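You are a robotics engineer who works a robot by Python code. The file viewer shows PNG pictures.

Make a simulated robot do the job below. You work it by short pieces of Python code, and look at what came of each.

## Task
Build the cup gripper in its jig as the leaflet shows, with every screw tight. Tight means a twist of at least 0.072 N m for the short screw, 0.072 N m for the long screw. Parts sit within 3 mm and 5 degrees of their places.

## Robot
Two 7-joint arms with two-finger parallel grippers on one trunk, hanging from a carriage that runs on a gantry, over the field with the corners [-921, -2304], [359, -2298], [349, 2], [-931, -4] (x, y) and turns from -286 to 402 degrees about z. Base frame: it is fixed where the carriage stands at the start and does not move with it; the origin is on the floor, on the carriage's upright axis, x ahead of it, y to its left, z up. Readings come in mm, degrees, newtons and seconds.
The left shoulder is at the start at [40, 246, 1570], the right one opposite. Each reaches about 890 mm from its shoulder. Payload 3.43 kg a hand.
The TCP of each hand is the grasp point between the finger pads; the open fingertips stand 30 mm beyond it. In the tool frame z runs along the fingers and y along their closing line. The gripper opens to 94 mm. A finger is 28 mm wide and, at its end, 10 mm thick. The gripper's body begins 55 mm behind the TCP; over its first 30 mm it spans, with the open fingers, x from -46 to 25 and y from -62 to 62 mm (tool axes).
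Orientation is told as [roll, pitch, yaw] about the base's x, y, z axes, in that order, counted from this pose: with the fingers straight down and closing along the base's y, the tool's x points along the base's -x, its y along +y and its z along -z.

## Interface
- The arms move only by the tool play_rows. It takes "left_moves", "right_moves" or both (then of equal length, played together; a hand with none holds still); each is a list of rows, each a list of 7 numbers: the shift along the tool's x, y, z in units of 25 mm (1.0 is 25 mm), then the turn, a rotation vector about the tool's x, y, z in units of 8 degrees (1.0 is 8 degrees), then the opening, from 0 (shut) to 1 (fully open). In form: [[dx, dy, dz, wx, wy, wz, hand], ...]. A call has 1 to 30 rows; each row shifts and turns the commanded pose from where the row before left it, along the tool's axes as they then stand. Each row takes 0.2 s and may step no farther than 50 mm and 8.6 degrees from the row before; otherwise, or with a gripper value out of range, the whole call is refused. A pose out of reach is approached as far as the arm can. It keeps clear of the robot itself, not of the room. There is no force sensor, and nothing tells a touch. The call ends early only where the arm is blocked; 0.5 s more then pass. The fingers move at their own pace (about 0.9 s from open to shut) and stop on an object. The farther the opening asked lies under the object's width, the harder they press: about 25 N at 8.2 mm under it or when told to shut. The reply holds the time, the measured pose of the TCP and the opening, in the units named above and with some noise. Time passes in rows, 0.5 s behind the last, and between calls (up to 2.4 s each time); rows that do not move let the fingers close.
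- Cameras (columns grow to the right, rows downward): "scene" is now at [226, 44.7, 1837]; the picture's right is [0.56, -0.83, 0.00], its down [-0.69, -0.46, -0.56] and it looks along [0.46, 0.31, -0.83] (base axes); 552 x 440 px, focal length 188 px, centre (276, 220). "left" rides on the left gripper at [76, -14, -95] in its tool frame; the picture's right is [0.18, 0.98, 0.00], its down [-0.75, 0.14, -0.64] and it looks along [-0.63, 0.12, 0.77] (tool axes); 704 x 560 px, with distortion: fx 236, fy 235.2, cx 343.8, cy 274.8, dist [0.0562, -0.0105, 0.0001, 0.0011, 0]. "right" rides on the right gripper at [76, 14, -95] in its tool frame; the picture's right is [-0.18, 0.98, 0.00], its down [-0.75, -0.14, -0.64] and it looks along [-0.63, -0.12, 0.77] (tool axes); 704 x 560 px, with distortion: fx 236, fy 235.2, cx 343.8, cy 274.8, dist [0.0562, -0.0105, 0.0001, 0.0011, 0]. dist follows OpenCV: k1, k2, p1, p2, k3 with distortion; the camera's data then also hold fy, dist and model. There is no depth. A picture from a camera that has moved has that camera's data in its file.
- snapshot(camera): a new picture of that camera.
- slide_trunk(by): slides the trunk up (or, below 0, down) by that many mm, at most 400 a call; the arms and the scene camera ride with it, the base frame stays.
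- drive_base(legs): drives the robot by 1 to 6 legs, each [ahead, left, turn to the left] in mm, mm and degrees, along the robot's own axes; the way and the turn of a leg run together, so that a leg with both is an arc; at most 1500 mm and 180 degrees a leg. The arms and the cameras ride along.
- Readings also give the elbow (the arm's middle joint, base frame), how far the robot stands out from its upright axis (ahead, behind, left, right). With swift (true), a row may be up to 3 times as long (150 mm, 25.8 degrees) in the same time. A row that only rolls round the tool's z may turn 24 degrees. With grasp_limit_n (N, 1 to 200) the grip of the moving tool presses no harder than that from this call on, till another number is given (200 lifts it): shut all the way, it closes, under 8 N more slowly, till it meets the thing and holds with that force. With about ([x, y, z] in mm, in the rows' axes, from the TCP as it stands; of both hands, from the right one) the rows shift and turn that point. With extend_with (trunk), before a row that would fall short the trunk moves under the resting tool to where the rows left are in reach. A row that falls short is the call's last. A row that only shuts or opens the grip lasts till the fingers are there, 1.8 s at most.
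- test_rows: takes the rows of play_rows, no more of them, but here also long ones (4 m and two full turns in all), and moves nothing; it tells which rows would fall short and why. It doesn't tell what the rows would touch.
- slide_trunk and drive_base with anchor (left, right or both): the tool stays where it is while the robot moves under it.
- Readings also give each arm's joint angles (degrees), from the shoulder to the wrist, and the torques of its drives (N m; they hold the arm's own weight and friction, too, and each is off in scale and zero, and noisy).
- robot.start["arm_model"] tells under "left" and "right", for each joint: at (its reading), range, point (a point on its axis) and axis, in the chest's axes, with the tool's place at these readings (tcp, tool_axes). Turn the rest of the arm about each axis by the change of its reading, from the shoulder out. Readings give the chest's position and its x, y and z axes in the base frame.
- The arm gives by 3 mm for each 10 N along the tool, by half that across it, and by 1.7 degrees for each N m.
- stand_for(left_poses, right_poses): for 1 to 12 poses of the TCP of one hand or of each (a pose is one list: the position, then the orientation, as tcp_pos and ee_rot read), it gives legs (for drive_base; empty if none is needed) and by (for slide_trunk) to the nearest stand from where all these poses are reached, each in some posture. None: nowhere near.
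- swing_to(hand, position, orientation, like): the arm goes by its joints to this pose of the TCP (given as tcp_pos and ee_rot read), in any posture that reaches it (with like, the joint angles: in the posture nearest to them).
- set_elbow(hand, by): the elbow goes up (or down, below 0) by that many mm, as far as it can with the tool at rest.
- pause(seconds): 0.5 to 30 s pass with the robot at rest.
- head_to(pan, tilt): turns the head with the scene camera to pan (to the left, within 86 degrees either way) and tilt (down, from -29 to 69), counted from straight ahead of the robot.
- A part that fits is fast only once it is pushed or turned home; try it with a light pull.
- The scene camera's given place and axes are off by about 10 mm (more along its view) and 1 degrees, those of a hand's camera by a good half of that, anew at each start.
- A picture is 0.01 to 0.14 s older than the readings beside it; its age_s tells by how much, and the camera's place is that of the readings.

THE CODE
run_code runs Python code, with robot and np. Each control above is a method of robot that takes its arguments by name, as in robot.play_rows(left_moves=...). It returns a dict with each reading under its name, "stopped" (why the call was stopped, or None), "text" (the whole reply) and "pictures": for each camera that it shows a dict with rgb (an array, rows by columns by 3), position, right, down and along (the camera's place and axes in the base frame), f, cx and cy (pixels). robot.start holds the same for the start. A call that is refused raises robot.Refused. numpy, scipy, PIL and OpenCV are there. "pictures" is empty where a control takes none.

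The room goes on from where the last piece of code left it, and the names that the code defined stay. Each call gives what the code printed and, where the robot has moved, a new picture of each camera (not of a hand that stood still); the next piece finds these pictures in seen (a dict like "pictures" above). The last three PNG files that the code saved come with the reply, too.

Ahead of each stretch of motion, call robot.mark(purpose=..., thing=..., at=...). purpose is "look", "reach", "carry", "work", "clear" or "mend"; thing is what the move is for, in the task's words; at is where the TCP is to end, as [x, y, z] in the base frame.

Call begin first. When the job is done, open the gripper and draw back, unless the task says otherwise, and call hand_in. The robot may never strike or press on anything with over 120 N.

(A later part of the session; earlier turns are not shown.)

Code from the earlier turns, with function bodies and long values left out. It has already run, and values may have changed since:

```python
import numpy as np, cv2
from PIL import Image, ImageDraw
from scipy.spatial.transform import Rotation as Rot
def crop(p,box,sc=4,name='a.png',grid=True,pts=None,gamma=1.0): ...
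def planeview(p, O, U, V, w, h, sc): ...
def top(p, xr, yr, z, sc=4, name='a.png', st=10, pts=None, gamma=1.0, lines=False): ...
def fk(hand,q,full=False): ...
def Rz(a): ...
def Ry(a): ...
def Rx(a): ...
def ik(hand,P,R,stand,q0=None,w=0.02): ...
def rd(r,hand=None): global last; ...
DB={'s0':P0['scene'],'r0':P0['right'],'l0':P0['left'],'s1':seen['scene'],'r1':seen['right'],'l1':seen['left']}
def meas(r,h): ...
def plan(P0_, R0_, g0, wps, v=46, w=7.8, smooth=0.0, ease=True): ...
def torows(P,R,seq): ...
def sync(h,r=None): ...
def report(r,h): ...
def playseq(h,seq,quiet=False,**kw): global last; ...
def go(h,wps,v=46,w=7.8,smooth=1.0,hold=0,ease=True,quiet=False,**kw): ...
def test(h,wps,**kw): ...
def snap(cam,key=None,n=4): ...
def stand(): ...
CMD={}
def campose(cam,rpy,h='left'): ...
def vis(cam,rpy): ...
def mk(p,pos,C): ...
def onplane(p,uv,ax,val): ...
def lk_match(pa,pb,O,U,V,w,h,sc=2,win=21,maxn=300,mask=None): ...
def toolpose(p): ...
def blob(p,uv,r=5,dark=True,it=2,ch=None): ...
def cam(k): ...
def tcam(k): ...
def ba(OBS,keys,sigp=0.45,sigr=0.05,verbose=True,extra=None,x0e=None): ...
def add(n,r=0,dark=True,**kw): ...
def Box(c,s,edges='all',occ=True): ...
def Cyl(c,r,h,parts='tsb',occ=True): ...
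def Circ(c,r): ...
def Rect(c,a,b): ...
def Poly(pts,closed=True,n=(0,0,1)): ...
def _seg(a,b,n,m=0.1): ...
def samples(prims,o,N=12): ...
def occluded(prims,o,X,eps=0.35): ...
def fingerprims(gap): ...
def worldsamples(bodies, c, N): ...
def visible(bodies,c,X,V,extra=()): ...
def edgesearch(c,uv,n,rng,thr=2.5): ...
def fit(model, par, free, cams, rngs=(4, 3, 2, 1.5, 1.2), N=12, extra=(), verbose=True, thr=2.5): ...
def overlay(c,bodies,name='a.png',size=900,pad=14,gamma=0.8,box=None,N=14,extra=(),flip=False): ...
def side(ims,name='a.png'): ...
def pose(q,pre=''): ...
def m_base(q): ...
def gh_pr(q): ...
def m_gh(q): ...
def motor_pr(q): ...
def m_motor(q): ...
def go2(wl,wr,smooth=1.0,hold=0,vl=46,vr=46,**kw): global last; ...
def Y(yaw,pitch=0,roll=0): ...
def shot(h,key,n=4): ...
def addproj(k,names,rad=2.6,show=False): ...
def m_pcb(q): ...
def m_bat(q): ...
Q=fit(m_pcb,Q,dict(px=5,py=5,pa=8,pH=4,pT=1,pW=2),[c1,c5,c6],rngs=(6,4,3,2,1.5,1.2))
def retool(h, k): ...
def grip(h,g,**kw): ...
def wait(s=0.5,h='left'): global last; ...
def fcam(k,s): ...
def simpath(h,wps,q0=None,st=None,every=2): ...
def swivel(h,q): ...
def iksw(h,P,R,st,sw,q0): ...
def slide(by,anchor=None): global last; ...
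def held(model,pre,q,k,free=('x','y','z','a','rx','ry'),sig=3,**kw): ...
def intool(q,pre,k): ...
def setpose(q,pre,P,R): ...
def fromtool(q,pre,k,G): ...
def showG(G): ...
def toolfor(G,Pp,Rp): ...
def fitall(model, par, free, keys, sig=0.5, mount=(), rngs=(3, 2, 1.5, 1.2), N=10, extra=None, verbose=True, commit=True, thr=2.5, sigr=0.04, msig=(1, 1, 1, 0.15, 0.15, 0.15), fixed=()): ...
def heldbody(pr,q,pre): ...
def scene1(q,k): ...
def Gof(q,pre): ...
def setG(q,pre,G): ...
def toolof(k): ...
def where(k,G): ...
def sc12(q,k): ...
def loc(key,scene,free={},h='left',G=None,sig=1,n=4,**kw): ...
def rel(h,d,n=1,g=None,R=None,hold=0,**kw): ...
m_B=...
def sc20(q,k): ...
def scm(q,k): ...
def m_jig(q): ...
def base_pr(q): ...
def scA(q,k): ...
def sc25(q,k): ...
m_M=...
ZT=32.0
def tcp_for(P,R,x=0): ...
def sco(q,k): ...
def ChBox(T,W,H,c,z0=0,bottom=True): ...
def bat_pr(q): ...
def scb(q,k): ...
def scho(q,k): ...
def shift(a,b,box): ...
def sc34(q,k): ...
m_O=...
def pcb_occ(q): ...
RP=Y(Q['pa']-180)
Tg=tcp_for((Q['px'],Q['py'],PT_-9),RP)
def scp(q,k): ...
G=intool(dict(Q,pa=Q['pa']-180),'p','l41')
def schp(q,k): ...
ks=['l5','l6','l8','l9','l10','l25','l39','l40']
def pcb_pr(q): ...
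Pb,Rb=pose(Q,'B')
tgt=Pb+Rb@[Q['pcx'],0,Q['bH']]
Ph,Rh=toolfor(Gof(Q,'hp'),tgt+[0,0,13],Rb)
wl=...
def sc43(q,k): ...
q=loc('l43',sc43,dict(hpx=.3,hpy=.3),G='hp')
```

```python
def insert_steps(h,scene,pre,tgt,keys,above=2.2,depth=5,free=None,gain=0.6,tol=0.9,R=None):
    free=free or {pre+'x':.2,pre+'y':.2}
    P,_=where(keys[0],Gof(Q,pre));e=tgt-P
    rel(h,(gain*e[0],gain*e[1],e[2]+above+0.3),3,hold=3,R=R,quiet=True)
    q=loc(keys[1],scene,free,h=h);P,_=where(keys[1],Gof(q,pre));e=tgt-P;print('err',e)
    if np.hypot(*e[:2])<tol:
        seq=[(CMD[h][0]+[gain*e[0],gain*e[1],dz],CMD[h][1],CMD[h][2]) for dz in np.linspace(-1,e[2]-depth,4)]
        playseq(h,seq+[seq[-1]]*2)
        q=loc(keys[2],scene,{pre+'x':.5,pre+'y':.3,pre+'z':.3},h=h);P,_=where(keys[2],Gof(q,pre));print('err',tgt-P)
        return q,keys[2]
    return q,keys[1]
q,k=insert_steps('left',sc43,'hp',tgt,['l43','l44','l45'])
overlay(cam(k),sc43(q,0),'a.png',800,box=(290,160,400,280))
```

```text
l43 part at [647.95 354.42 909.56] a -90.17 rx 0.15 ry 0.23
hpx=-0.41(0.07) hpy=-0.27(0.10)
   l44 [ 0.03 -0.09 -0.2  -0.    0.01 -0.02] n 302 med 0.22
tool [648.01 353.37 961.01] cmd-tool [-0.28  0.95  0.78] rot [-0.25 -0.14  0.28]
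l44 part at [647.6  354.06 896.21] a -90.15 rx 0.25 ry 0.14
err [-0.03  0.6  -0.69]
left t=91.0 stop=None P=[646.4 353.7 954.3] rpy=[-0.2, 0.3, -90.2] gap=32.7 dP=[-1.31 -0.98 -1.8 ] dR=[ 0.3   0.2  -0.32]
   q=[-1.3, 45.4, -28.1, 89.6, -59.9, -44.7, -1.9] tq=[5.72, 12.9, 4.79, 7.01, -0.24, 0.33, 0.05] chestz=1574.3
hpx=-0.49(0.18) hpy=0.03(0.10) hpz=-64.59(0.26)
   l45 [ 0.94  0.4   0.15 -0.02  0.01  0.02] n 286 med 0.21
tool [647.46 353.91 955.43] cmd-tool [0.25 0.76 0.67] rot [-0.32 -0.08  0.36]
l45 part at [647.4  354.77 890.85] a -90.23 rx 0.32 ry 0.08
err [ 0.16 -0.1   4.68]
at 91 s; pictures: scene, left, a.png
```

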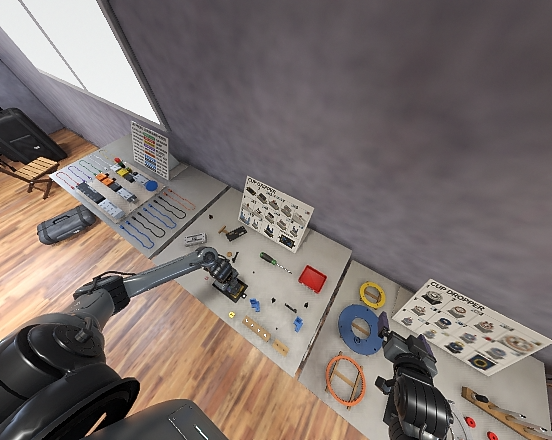

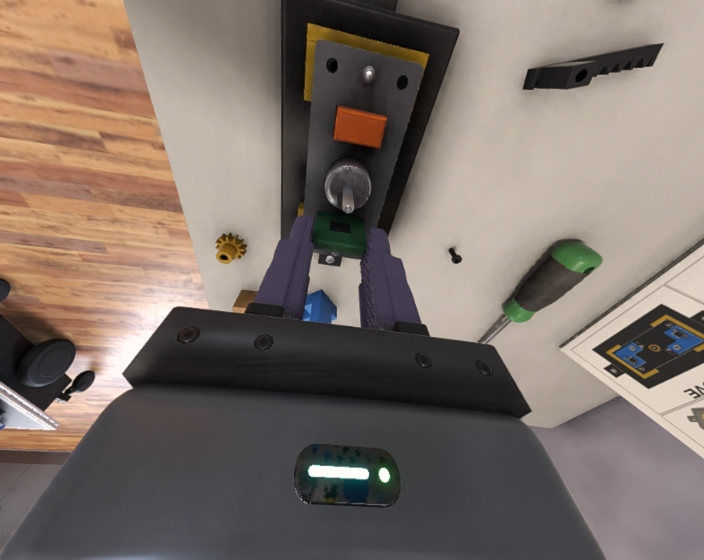

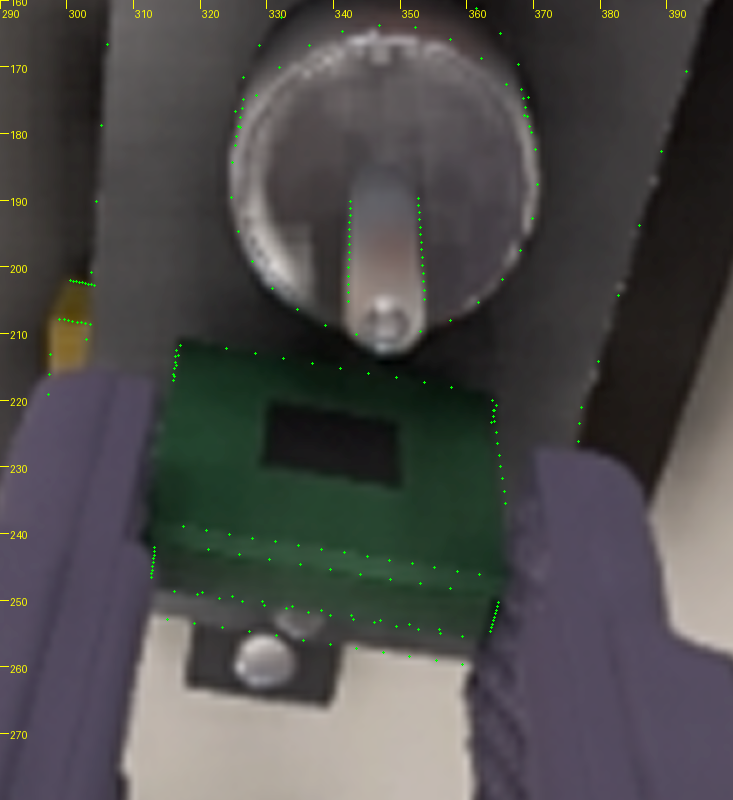

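```python
rel('left',(0.1,0,-25),4,hold=2)
q=loc('l46',sc43,dict(hpx=.5,hpy=.3,hpz=.3));P,R=where('l46',Gof(q,'hp'))
if P[2]<868:
    robot.mark(purpose='clear',thing='circuit board (green)',at=(CMD['left'][0]+[0,0,55]).tolist())
    grip('left',46)
    go('left',[(CMD['left'][0]+[0,0,55],None,56,30)],hold=2)
    Q.update(Px=tgt[0],Py=tgt[1],Pz=865,Pa=Q['Ba'])
    def m_P(q): return [(pcb_pr(q),*pose(q,'P'))]
    def sc47(q,k): return m_jig(q)+m_B(q)+m_M(q)+m_O(q)+m_P(q)
    q=loc('l47',sc47,dict(Bx=.5,By=.5,Ba=.3,Ox=.5,Oy=.5,Oz=2,Mx=.5,My=.5,Px=.5,Py=.5,Pz=2))
    overlay(cam('l47'),sc47(q,0),'a.png',1100)
```

```text
left t=92.3 stop=None P=[647.6 352.6 929.9] rpy=[-0.2, 0.2, -90.1] gap=32.7 dP=[-0.21 -2.08 -1.2 ] dR=[ 0.2   0.2  -0.22]
   q=[-0.4, 43.6, -30.3, 84.7, -54.9, -43.7, -6.7] tq=[6.43, 13.11, 5.21, 6.69, -0.12, -0.07, 0.05] chestz=1574.3
hpx=-0.53(0.19) hpy=0.15(0.11) hpz=-64.63(0.27)
   l46 [ 0.92  1.31 -0.43 -0.01  0.03  0.02] n 221 med 0.31
tool [647.95 353.24 929.8 ] cmd-tool [-0.14  1.44  1.3 ] rot [-0.18 -0.24  0.2 ]
l46 part at [647.83 353.98 865.16] a -90.08 rx 0.18 ry 0.24
left t=93.1 stop=None P=[647.5 352.6 929.9] rpy=[-0.2, 0.3, -90.2] gap=46.0 dP=[-0.31 -2.08 -1.2 ] dR=[ 0.3   0.2  -0.32]
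   q=[-0.4, 43.6, -30.3, 84.7, -54.9, -43.7, -6.7] tq=[6.74, 12.91, 5.14, 6.41, -0.06, -0.02, 0.04] chestz=1574.3
left t=94.3 stop=None P=[647.2 353.6 985.6] rpy=[-0.1, 0.2, -90.2] gap=56.0 dP=[-0.61 -1.08 -0.5 ] dR=[ 0.2   0.1  -0.32]
   q=[-1.4, 47.5, -25.8, 95.0, -66.7, -44.8, 4.8] tq=[7.2, 13.85, 5.75, 6.09, -0.18, 0.08, 0.06] chestz=1574.3
Bx=647.40(0.09) By=381.95(0.07) Ba=-89.82(0.06) Ox=647.33(0.12) Oy=413.19(0.12) Oz=867.15(0.79) Mx=647.25(0.11) My=382.20(0.14) Px=647.33(0.13) Py=354.19(0.32) Pz=866.53(0.75)
   l47 [ 0.52  0.62  0.23 -0.02  0.    0.  ] n 378 med 0.23
tool [648.27 353.48 986.89] cmd-tool [-0.46  1.19 -0.79] rot [-0.16 -0.04  0.3 ]
at 94 s; pictures: scene, left, a.png
```

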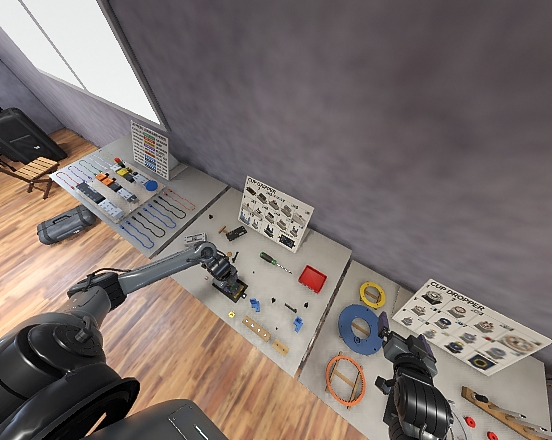

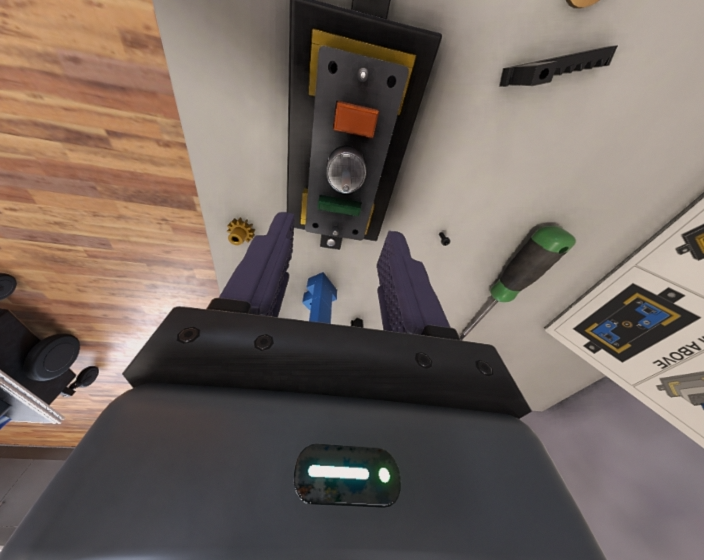

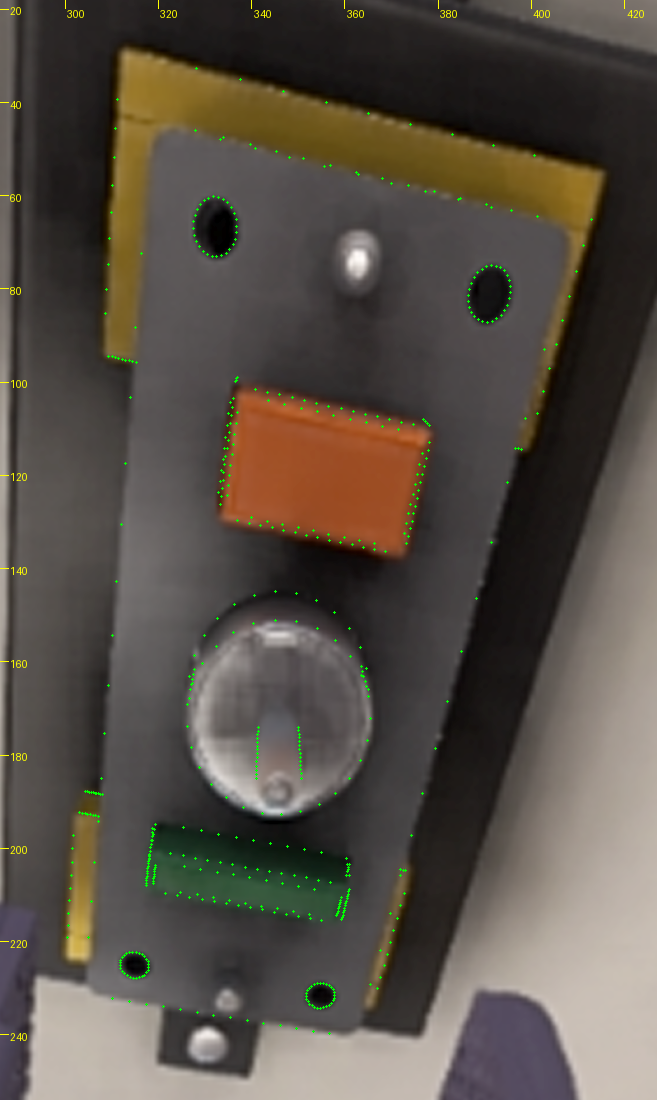

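```python
Q.update({k:v for k,v in q.items() if k!='_tool'})
def partview(k,q,pre,z,xr,yr,sc=8,gamma=0.8):
    P,R=pose(q,pre);a=planeview(cam(k),P+R@[xr[0],yr[1],z],R[:,0],-R[:,1],xr[1]-xr[0],yr[1]-yr[0],sc)
    a=(255*(a/255.)**gamma).astype(np.uint8);im=Image.fromarray(a);d=ImageDraw.Draw(im)
    st=5 if sc>=8 else 10
    for x in range(int(np.ceil(xr[0]/st))*st,int(xr[1])+1,st): c=(x-xr[0])*sc;d.line([(c,0),(c,8)],fill=(255,255,0));d.text((c+2,8),str(x),fill=(255,255,0))
    for y in range(int(np.ceil(yr[0]/st))*st,int(yr[1])+1,st): c=(yr[1]-y)*sc;d.line([(0,c),(8,c)],fill=(255,255,0));d.text((10,c-4),str(y),fill=(255,255,0))
    return im
def stack(ims,name='a.png'):
    W=max(i.width for i in ims);H=sum(i.height for i in ims);o=Image.new('RGB',(W,H));y=0
    for i in ims: o.paste(i,(0,y));y+=i.height
    o.save(name)
stack([partview(k,Q,'g',Q['gH'],(-70,70),(-33,33),8) for k in('l2','l39')],'a.png')
stack([partview(k,Q,'g',Q['gH'],(-70,70),(-33,33),8) for k in('l5','l10')],'b.png')
side([crop(DB['l25'],bx,14,None) for bx in[(255,140,290,180),(400,180,435,220)]],'c.png')
```

```text
at 94 s; pictures: a.png, b.png, c.png
```

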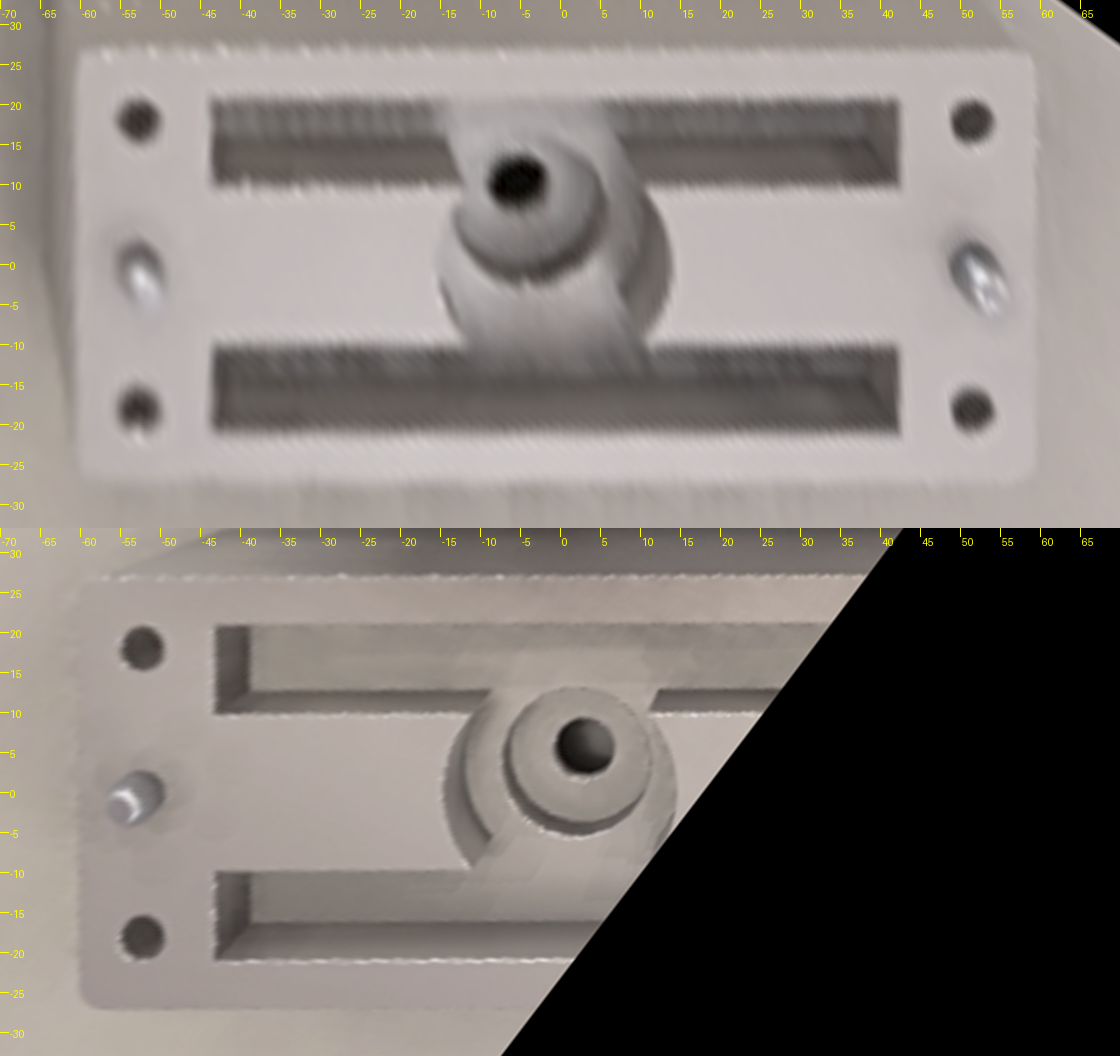

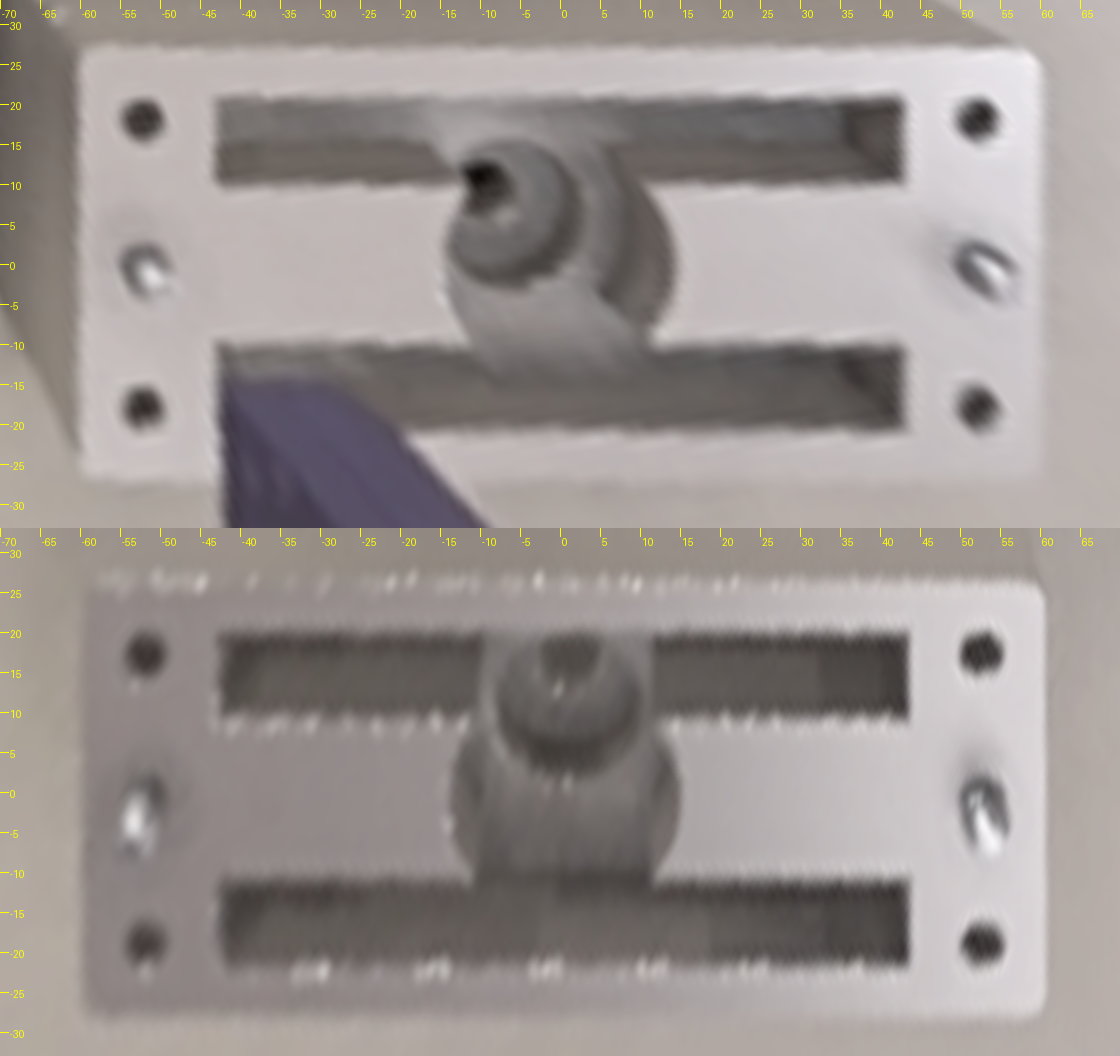

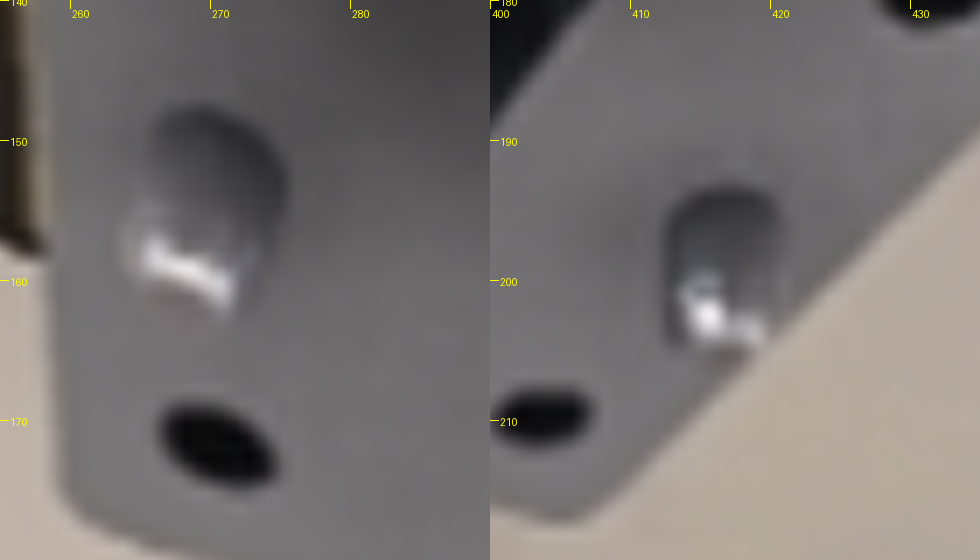

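```python
retool('left','l47')
GT=Q['gz']+Q['gH'];RG=Y(Q['ga']-180);Tg=tcp_for((Q['gx'],Q['gy'],GT-17),RG);print(Tg)
robot.mark(purpose='reach',thing='gear housing (light grey)',at=Tg.tolist())
wl=[(Tg+[0,0,38+160],RG,70)]
test('left',wl+[(Tg+[0,0,160],None,None)])
```

```text
[733.59 725.32 895.78]
11 rows: every row is in reach
at 94 s; pictures: scene
```

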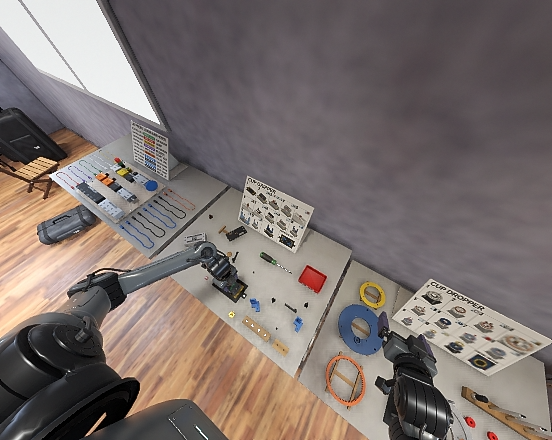

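```python
go('left',wl,hold=1)
shot('left','l48')
slide(-160)
wait(0.5)
def gh_pr(q):
    H=q['gH'];a=q['sl']/2;y0=q['s0'];y1=q['s1']
    pr=[Box((0,0,H/2),(q['L'],q['W'],H),q.get('gE','t')),Circ((0,0,H-q['gd']),q['br'])]
    for u in(-1,1):
        pr.append(Poly([(-15,u*y1,H),(-a,u*y1,H),(-a,u*y0,H),(-15,u*y0,H)],False));pr.append(Poly([(15,u*y1,H),(a,u*y1,H),(a,u*y0,H),(15,u*y0,H)],False))
    pr+=[Circ((s*q['hx'],u*q['hy'],H),q['ghr']) for s in(-1,1) for u in(-1,1)]
    pr[0]['occ']=False; pr.append(Box((0,0,(H-12)/2),(q['L'],q['W'],H-12),'none'))
    return pr
Q.update(gd=9,br=9.6)
shot('left','l49')
q=fitall(lambda q,k:m_gh(q),Q,dict(gx=1,gy=1,ga=1,gz=1,gd=2,br=1,sl=1,s0=.5,s1=.5,ghr=.3),['l2','l5','l39','l40','l48','l49'])
overlay(cam('l49'),m_gh(q),'a.png',1000)
print(toolof('l49')[0],CMD['left'][0])
```

```text
left t=97.5 stop=None P=[ 731.9  725.7 1090. ] rpy=[-0.3, 0.1, -42.6] gap=70.0 dP=[-1.69  0.38 -3.78] dR=[-0.15  0.28  0.06]
   q=[49.3, 52.2, -8.6, 3.5, -60.4, -44.4, -31.4] tq=[11.82, 18.27, 1.63, 6.62, -0.04, -0.03, 0.05] chestz=1574.3
left t=100.1 stop=None P=[731.9 726.8 930.6] rpy=[-0.3, 0.2, -42.6] gap=70.0 dP=[-1.69  1.48 -3.18] dR=[-0.09  0.35  0.06]
   q=[49.4, 52.1, -7.9, 3.0, -59.6, -44.9, -32.5] tq=[12.69, 17.47, 1.18, 6.49, -0.12, 0.1, 0.1] chestz=1415.2
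right t=100.1 stop=None P=[ 779.9 -234.5 1079.5] rpy=[0.0, -49.7, -0.2] gap=94.1 dP=[-0.1  0.5 -0.5] dR=[ 0.   0.3 -0.2]
   q=[-16.7, 23.2, -13.6, 133.4, 8.8, -64.9, 18.7] tq=[5.63, 5.36, 2.48, 6.77, 0.39, 0.63, -0.13] chestz=1415.2
[-567.0, 214.0] [337.1, 0.5, 1415.2] []
left t=100.6 stop=None P=[732.  726.6 930.3] rpy=[-0.3, 0.1, -42.6] gap=70.0 dP=[-1.59  1.28 -3.48] dR=[-0.15  0.28  0.06]
   q=[49.5, 52.1, -7.8, 3.0, -59.5, -44.9, -32.5] tq=[12.14, 17.1, 1.49, 6.54, 0.02, 0.01, 0.05] chestz=1415.2
gx=733.27(0.21) gy=724.24(0.21) ga=137.41(0.03) gz=847.22(0.23) gd=10.30(0.10) br=9.89(0.03) sl=86.13(0.08) s0=9.85(0.03) s1=20.94(0.03) ghr=2.62(0.02)
   l2 [-0.35 -0.47  0.15 -0.02  0.    0.03] n 210 med 0.07
   l5 [ 0.08 -0.81  0.03 -0.01 -0.    0.01] n 196 med 0.10
   l39 [ 0.2   0.11 -0.12  0.01  0.01 -0.03] n 122 med 0.14
   l40 [ 0.42  0.21 -0.06 -0.    0.   -0.01] n 117 med 0.14
   l48 [-0.24  0.78  0.19  0.02  0.    0.01] n 212 med 0.18
   l49 [-0.1   0.38 -0.01 -0.   -0.   -0.  ] n 206 med 0.16
[731.49 726.3  930.28] [733.59 725.32 933.78]
at 101 s; pictures: scene, right, left, a.png
```

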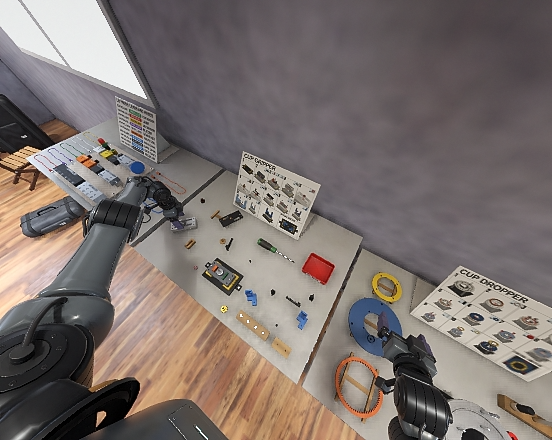

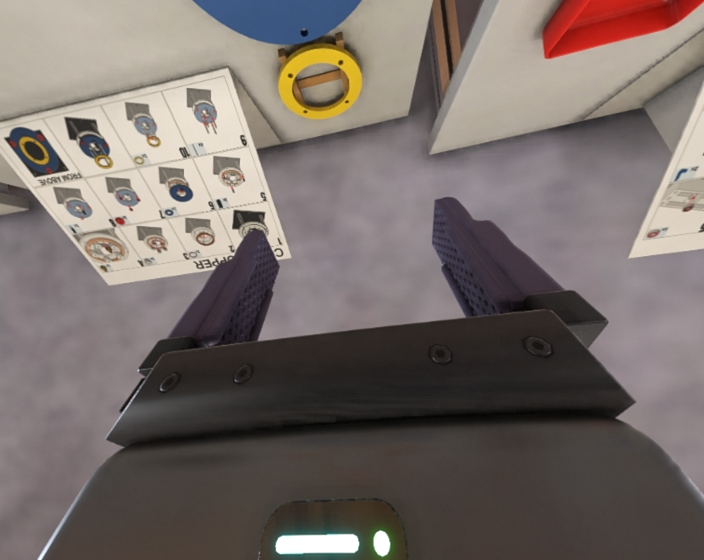

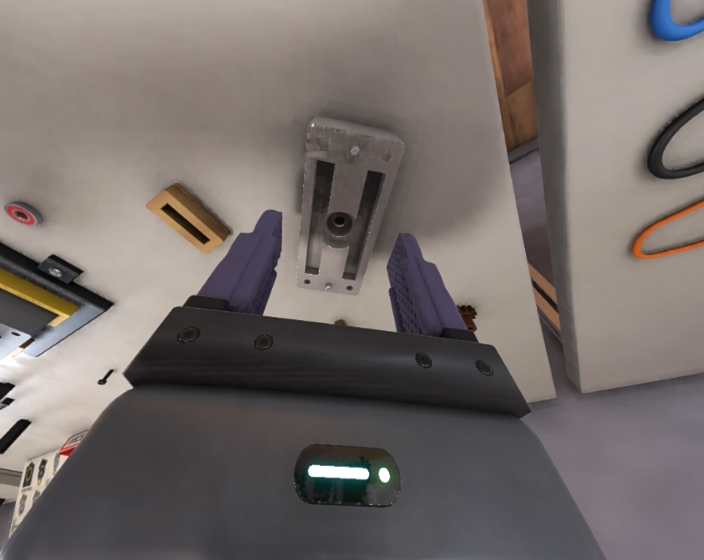

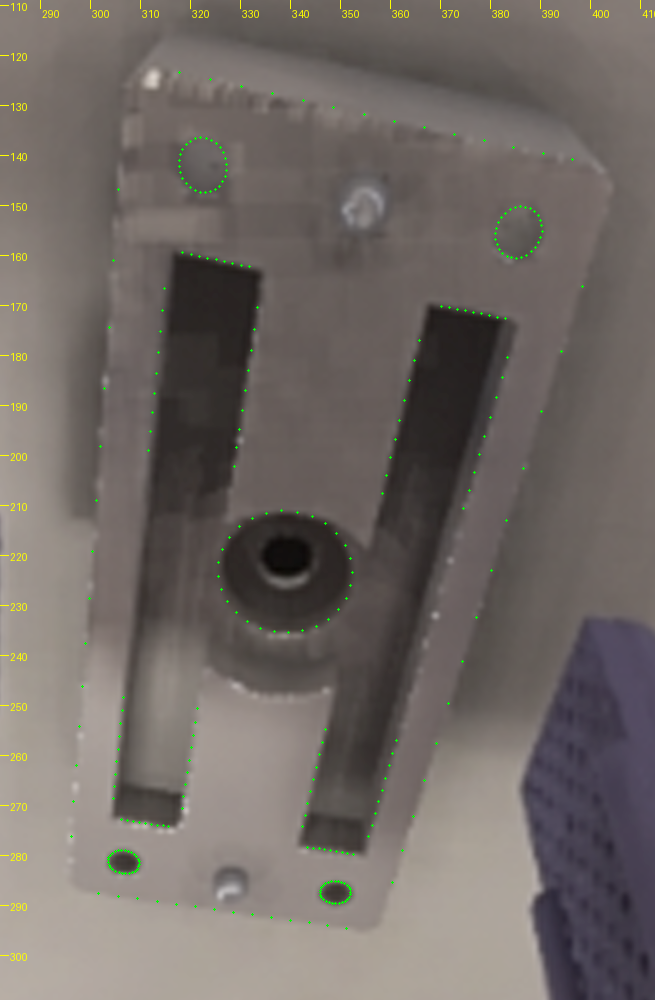

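```python
Q.update({k:v for k,v in q.items() if k!='_tool'})
GT=Q['gz']+Q['gH'];retool('left','l49')
slide(-(toolof('l49')[0][2]-(GT-17+ZT)))
grip('left',42,quiet=True);wait(0.5)
shot('left','l50')
Q['ga']-=180
q=held(m_gh,'g',Q,'l50');G=intool(q,'g','l50');showG(G);setG(Q,'hg',G)
overlay(cam('l50'),m_gh(q),'a.png',900)
```

```text
left t=101.7 stop=None P=[730.3 726.5 894.7] rpy=[-0.2, 0.2, -42.6] gap=70.0 dP=[-1.19  0.2  -0.36] dR=[ 0.08 -0.04  0.01]
   q=[49.2, 52.1, -8.0, 3.3, -59.8, -44.7, -32.0] tq=[11.82, 17.05, 1.64, 6.46, -0.04, 0.11, 0.03] chestz=1381.3
right t=101.7 stop=None P=[ 779.6 -234.1 1044.4] rpy=[0.0, -49.7, -0.2] gap=94.1 dP=[-0.4   0.9  -0.38] dR=[ 0.   0.3 -0.2]
   q=[-16.6, 23.2, -13.6, 133.4, 8.8, -64.9, 18.6] tq=[5.58, 5.32, 2.61, 6.71, 0.39, 0.62, -0.13] chestz=1381.3
[-532.0, 249.0] [336.5, 0.1, 1381.3] []
left t=103.2 stop=None P=[730.3 726.4 894.6] rpy=[-0.2, 0.1, -42.6] gap=54.0 dP=[-1.19  0.1  -0.46] dR=[ 0.01 -0.11  0.01]
   q=[49.2, 52.1, -8.1, 3.4, -59.9, -44.6, -31.8] tq=[12.44, 17.92, 1.65, 6.01, -0.01, -0.17, 0.03] chestz=1381.3
gx=732.52(0.17) gy=723.55(0.13) gz=846.79(0.19) ga=-42.72(0.06) grx=0.11(0.20) gry=-0.05(0.19) | n=[247] med=0.19
in tool [-2.8  -0.28 47.96] [ 0.33 -0.1  -0.01]
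at 103 s; pictures: scene, right, left, a.png
```

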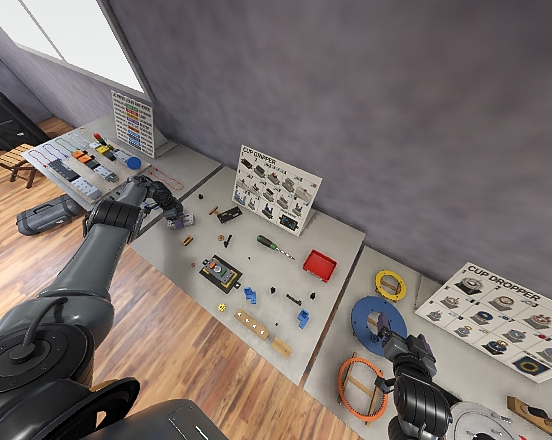

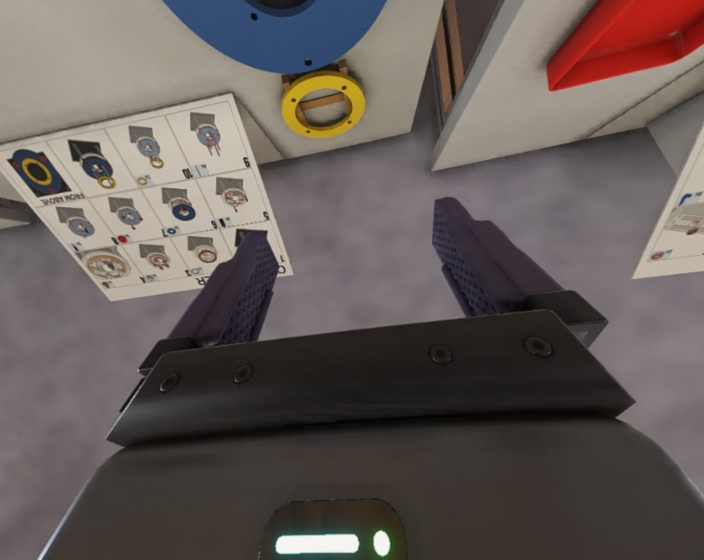

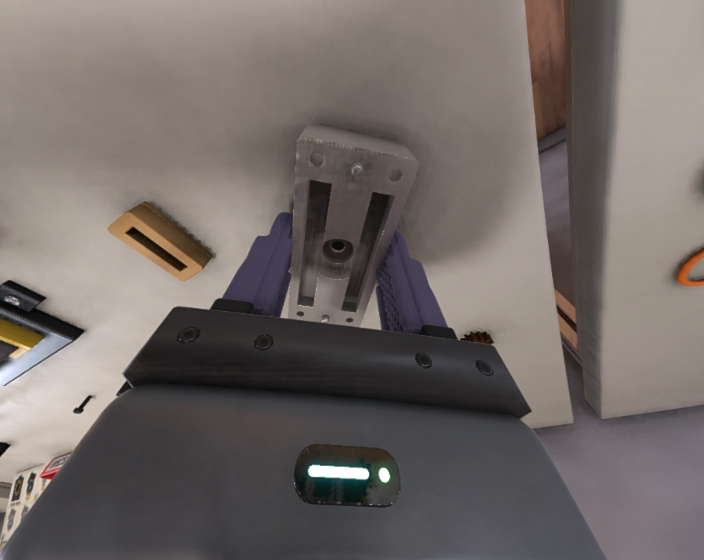

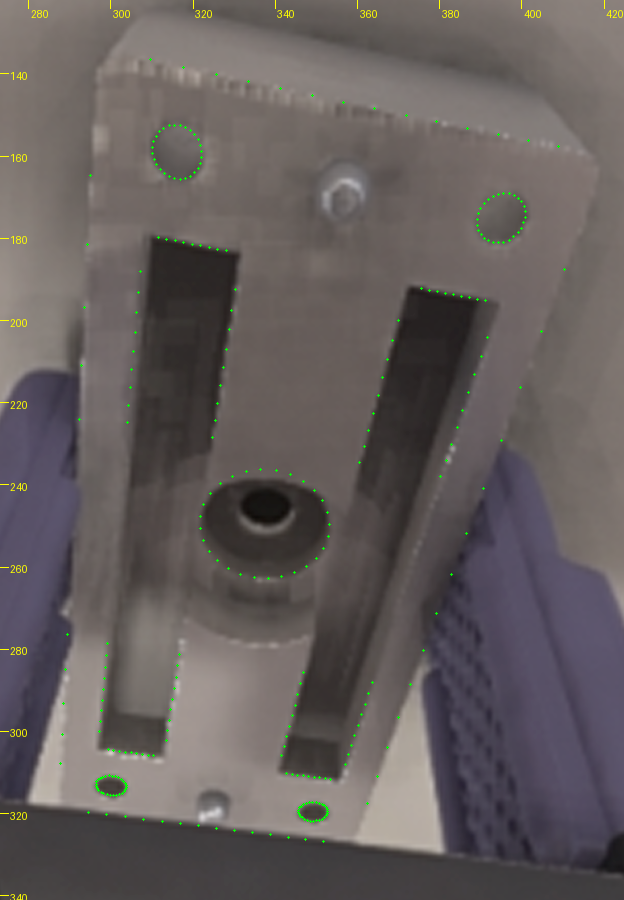

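```python
Pb,Rb=pose(Q,'B');tgt=Pb+[0,0,Q['bH']];print(tgt)
Q.update(hgrx=0,hgry=0)
Ph,Rh=toolfor(Gof(Q,'hg'),tgt+[0,0,52],Rb)
robot.mark(purpose='carry',thing='gear housing (light grey)',at=(Ph-[0,0,52]).tolist())
retool('left','l50')
slide(220)
wl=[(Ph+[8,30,45],Rh,None),(Ph+[0,0,25],None,None),(Ph,None,None,15)]
r=test('left',wl+[(Ph-[0,0,52],None,None)])
if 'every row' in r['text']:
    go('left',wl,hold=4)
    def sc51(q,k): return m_jig(q)+m_B(q)+[heldbody(gh_pr(q),q,'hg')]
    q=loc('l51',sc51,dict(hgx=.5,hgy=.3,hgz=.5,hga=.3,hgry=.5,hgrx=.3),G='hg');print(tgt)
    overlay(cam('l51'),sc51(q,0),'a.png',1100)
```

```text
[647.4  381.95 895.52]
left t=106.4 stop=None P=[ 730.6  724.6 1114.4] rpy=[-0.3, 0.1, -42.6] gap=54.0 dP=[-0.26 -1.11 -0.36] dR=[-0.09  0.03  0.11]
   q=[49.2, 52.2, -9.3, 3.6, -60.7, -43.8, -30.7] tq=[13.77, 19.83, 1.68, 7.49, -0.15, -0.13, 0.05] chestz=1598.1
right t=106.4 stop=None P=[ 780.8 -234.2 1263. ] rpy=[-0.1, -49.7, -0.2] gap=94.1 dP=[ 0.8   0.8  -1.78] dR=[-0.06  0.3  -0.28]
   q=[-16.6, 23.2, -13.6, 133.4, 8.7, -64.9, 18.8] tq=[6.01, 4.22, 2.86, 6.99, 0.26, 0.48, -0.09] chestz=1598.1
[-752.0, 29.0] [336.1, -0.1, 1598.1] []
12 rows: every row is in reach
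left t=109.6 stop=None P=[648.1 385.5 996.5] rpy=[0.4, -0.1, -89.4] gap=54.0 dP=[0.43 0.76 1.01] dR=[-0.1  -0.4   0.41]
   q=[-2.7, 49.1, -25.2, 90.6, -61.3, -41.1, -1.3] tq=[7.65, 16.23, 6.56, 7.15, -0.08, 0.04, 0.03] chestz=1599.3
hgx=2.56(0.12) hgy=-0.41(0.10) hgz=-47.85(0.13) hga=-0.07(0.05) hgry=-0.03(0.11) hgrx=0.12(0.17)
   l51 [ 0.58 -0.13 -0.09 -0.02 -0.    0.  ] n 285 med 0.19
tool [648.81 384.31 996.2 ] cmd-tool [-1.13  0.43 -0.71] rot [ 0.02  0.22 -0.39]
l51 part at [648.61 381.73 948.35] a -89.49 rx -0.05 ry -0.34
[647.4  381.95 895.52]
at 110 s; pictures: scene, right, left, a.png
```

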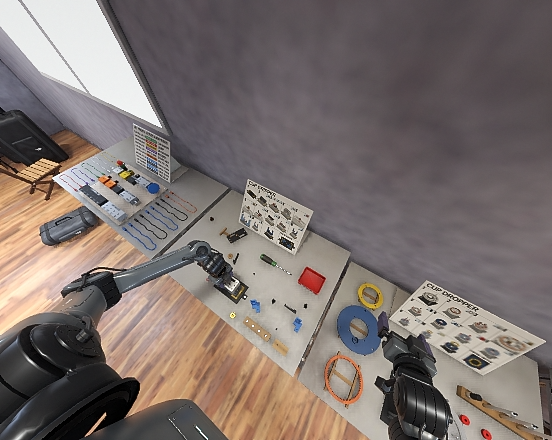

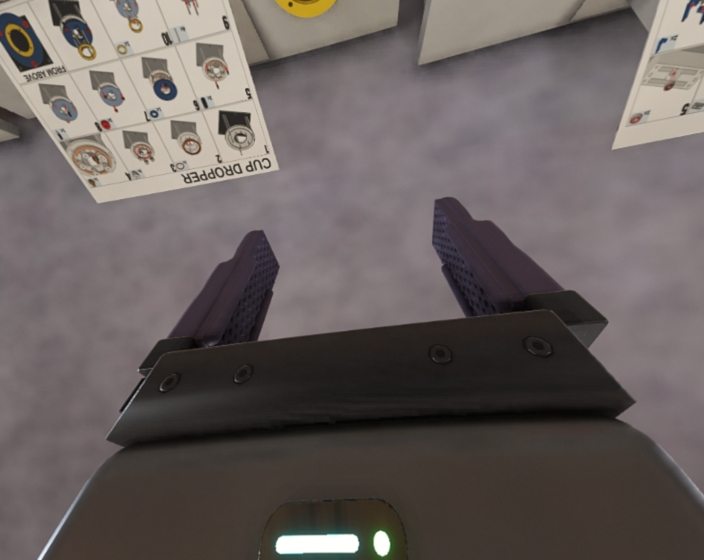

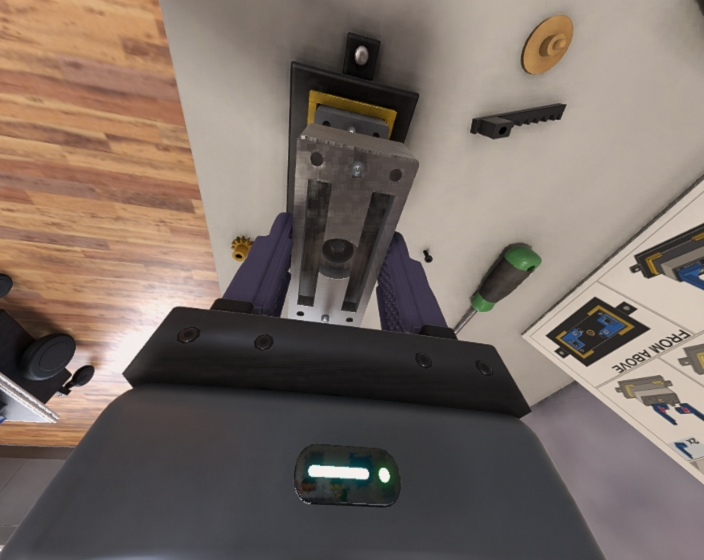

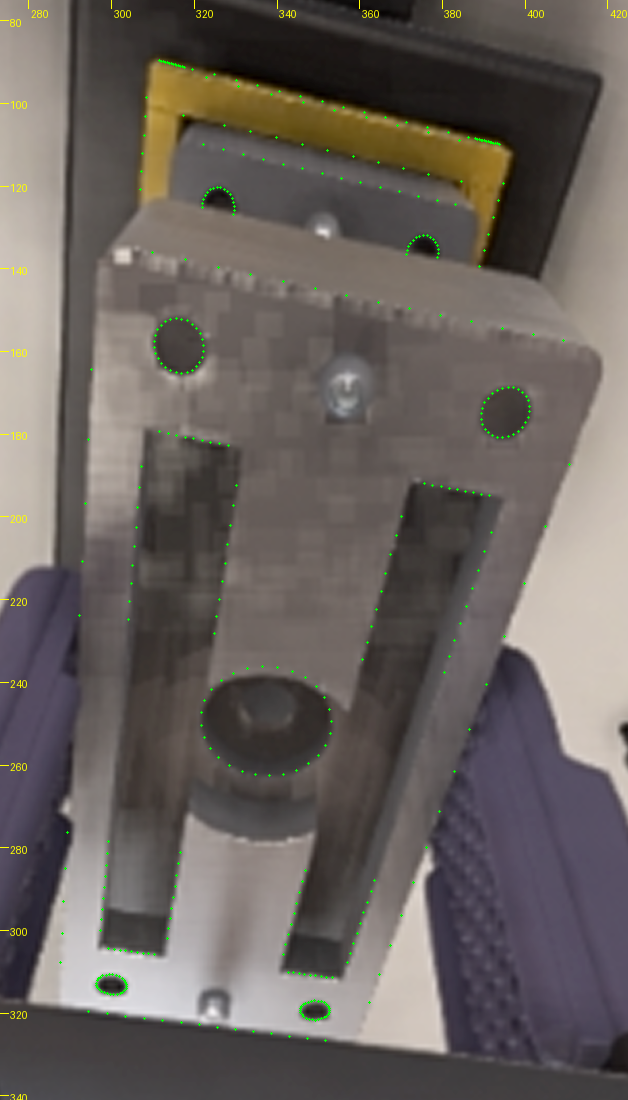

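```python
Q.update({k:v for k,v in q.items() if k.startswith('hg')})
def corr(h,k,G,Pp,Rp,gain=0.65,rg=1.0):
    # shift (world) and new commanded rotation that bring the held part to Pp,Rp
    Pt,Rt=toolof(k);P=Pt+Rt@G[0];R=Rt@G[1]
    dR=Rot.from_rotvec(rg*Rot.from_matrix(Rp@R.T).as_rotvec()).as_matrix()
    e=np.array(Pp)-P;e[:2]*=gain
    return e-(dR@Rt@G[0]-Rt@G[0]),dR@CMD[h][1]
d,Rn=corr('left','l51',Gof(Q,'hg'),tgt+[0,0,45],Rb);print(d)
rel('left',d,3,R=Rn,hold=3,quiet=True)
fg=dict(hgx=.2,hgy=.2,hgz=.2,hga=.1,hgry=.3,hgrx=.2)
q=loc('l52',sc51,fg);P,R=where('l52',Gof(q,'hg'));e=tgt-P;print(e)
if np.hypot(*e[:2])<0.7:
    rel('left',(0.6*e[0],0.6*e[1],-22),5,hold=3)
    q=loc('l53',sc51,fg);P,R=where('l53',Gof(q,'hg'));print(tgt-P)
    overlay(cam('l53'),sc51(q,0),'a.png',1100)
```

```text
[-0.48  0.09 -7.82]
hgx=2.53(0.09) hgy=-0.41(0.08) hgz=-47.82(0.10) hga=-0.08(0.04) hgry=-0.02(0.09) hgrx=0.14(0.14)
   l52 [ 0.93 -0.29  0.37 -0.02 -0.   -0.01] n 278 med 0.19
tool [648.16 384.2  987.96] cmd-tool [-0.97  0.64 -0.29] rot [ 0.33  0.19 -0.25]
l52 part at [647.63 381.44 940.15] a -89.97 rx -0.29 ry 0.02
[ -0.23   0.51 -44.63]
left t=112.6 stop=None P=[648.3 385.6 965.4] rpy=[-0.1, -0.3, -90.0] gap=54.0 dP=[ 1.25  0.46 -0.26] dR=[-0.35 -0.24  0.14]
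   q=[-1.3, 46.8, -27.8, 84.3, -56.3, -39.9, -7.5] tq=[7.44, 16.01, 6.43, 6.89, -0.11, -0.05, 0.05] chestz=1599.3
hgx=2.52(0.09) hgy=-0.40(0.08) hgz=-47.80(0.10) hga=-0.07(0.04) hgry=-0.02(0.09) hgrx=0.15(0.14)
   l53 [ 0.67 -0.05  0.31 -0.02 -0.   -0.01] n 261 med 0.19
tool [648.8  385.45 965.61] cmd-tool [-1.75 -0.31  0.05] rot [ 0.35  0.13 -0.17]
l53 part at [648.23 382.69 917.83] a -90.04 rx -0.31 ry 0.06
[ -0.83  -0.75 -22.3 ]
at 113 s; pictures: scene, left, a.png
```

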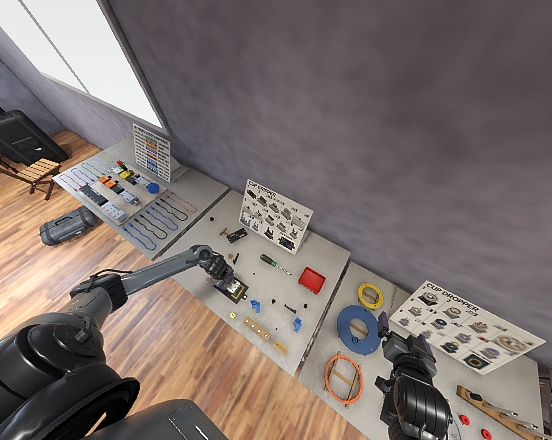

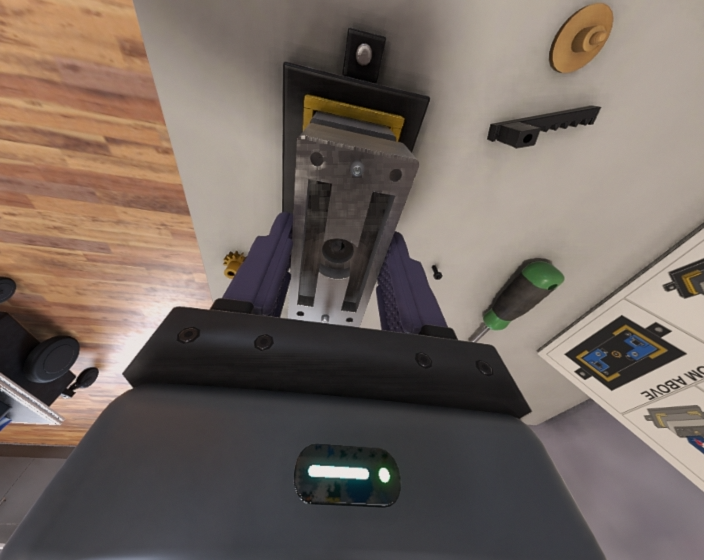

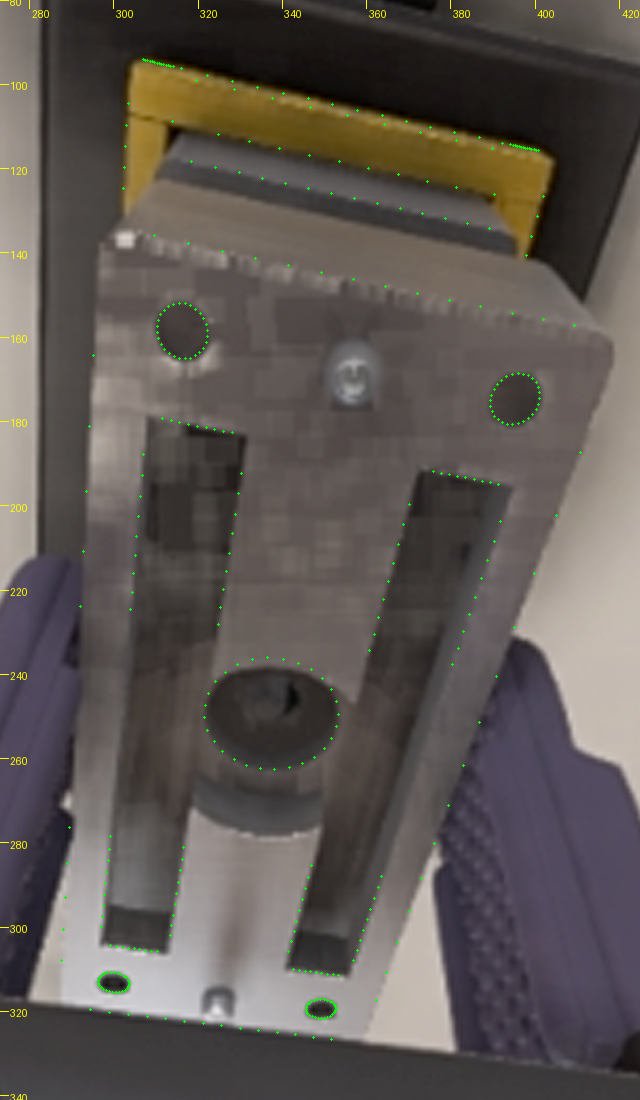

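```python
rel('left',(-0.55,-0.45,-12),3,hold=3)
q=loc('l54',sc51,fg);P,R=where('l54',Gof(q,'hg'));e=tgt-P;print(e)
if np.hypot(*e[:2])<0.8:
    rel('left',(0.5*e[0],0.5*e[1],e[2]+3),3,hold=3)
    q=loc('l55',sc51,fg);P,R=where('l55',Gof(q,'hg'));print(tgt-P)
    overlay(cam('l55'),sc51(q,0),'a.png',1100)
```

```text
left t=113.9 stop=None P=[647.5 384.1 954.1] rpy=[-0.2, -0.3, -90.0] gap=54.0 dP=[ 1.   -0.59  0.44] dR=[-0.35 -0.14  0.14]
   q=[-0.7, 45.7, -28.9, 81.9, -54.2, -39.7, -9.6] tq=[7.95, 14.61, 5.98, 7.23, 0.02, -0.04, 0.04] chestz=1599.3
hgx=2.52(0.09) hgy=-0.41(0.08) hgz=-47.80(0.10) hga=-0.07(0.04) hgry=-0.01(0.09) hgrx=0.13(0.14)
   l54 [ 0.38  0.27 -0.1  -0.02 -0.   -0.  ] n 266 med 0.21
tool [648.57 384.54 953.78] cmd-tool [-2.07  0.16 -0.11] rot [ 0.35  0.21 -0.19]
l54 part at [648.06 381.77 905.99] a -90.01 rx -0.31 ry -0.00
[ -0.66   0.18 -10.47]
left t=115.2 stop=None P=[647.8 383.3 946.7] rpy=[-0.1, -0.3, -90.0] gap=54.0 dP=[ 1.62 -1.48  0.51] dR=[-0.35 -0.24  0.14]
   q=[-0.6, 45.1, -29.5, 80.6, -52.8, -39.3, -10.9] tq=[7.6, 14.96, 6.08, 6.75, -0.11, 0.17, 0.02] chestz=1599.3
hgx=2.53(0.09) hgy=-0.42(0.08) hgz=-47.79(0.11) hga=-0.07(0.04) hgry=-0.00(0.09) hgrx=0.11(0.14)
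   l55 [ 0.15  0.78  0.02 -0.01 -0.    0.  ] n 266 med 0.18
tool [647.57 384.32 946.44] cmd-tool [-1.4   0.46 -0.24] rot [ 0.29  0.24 -0.2 ]
l55 part at [647.08 381.59 898.66] a -90.01 rx -0.24 ry -0.02
[ 0.32  0.36 -3.14]
at 115 s; pictures: scene, left, a.png
```

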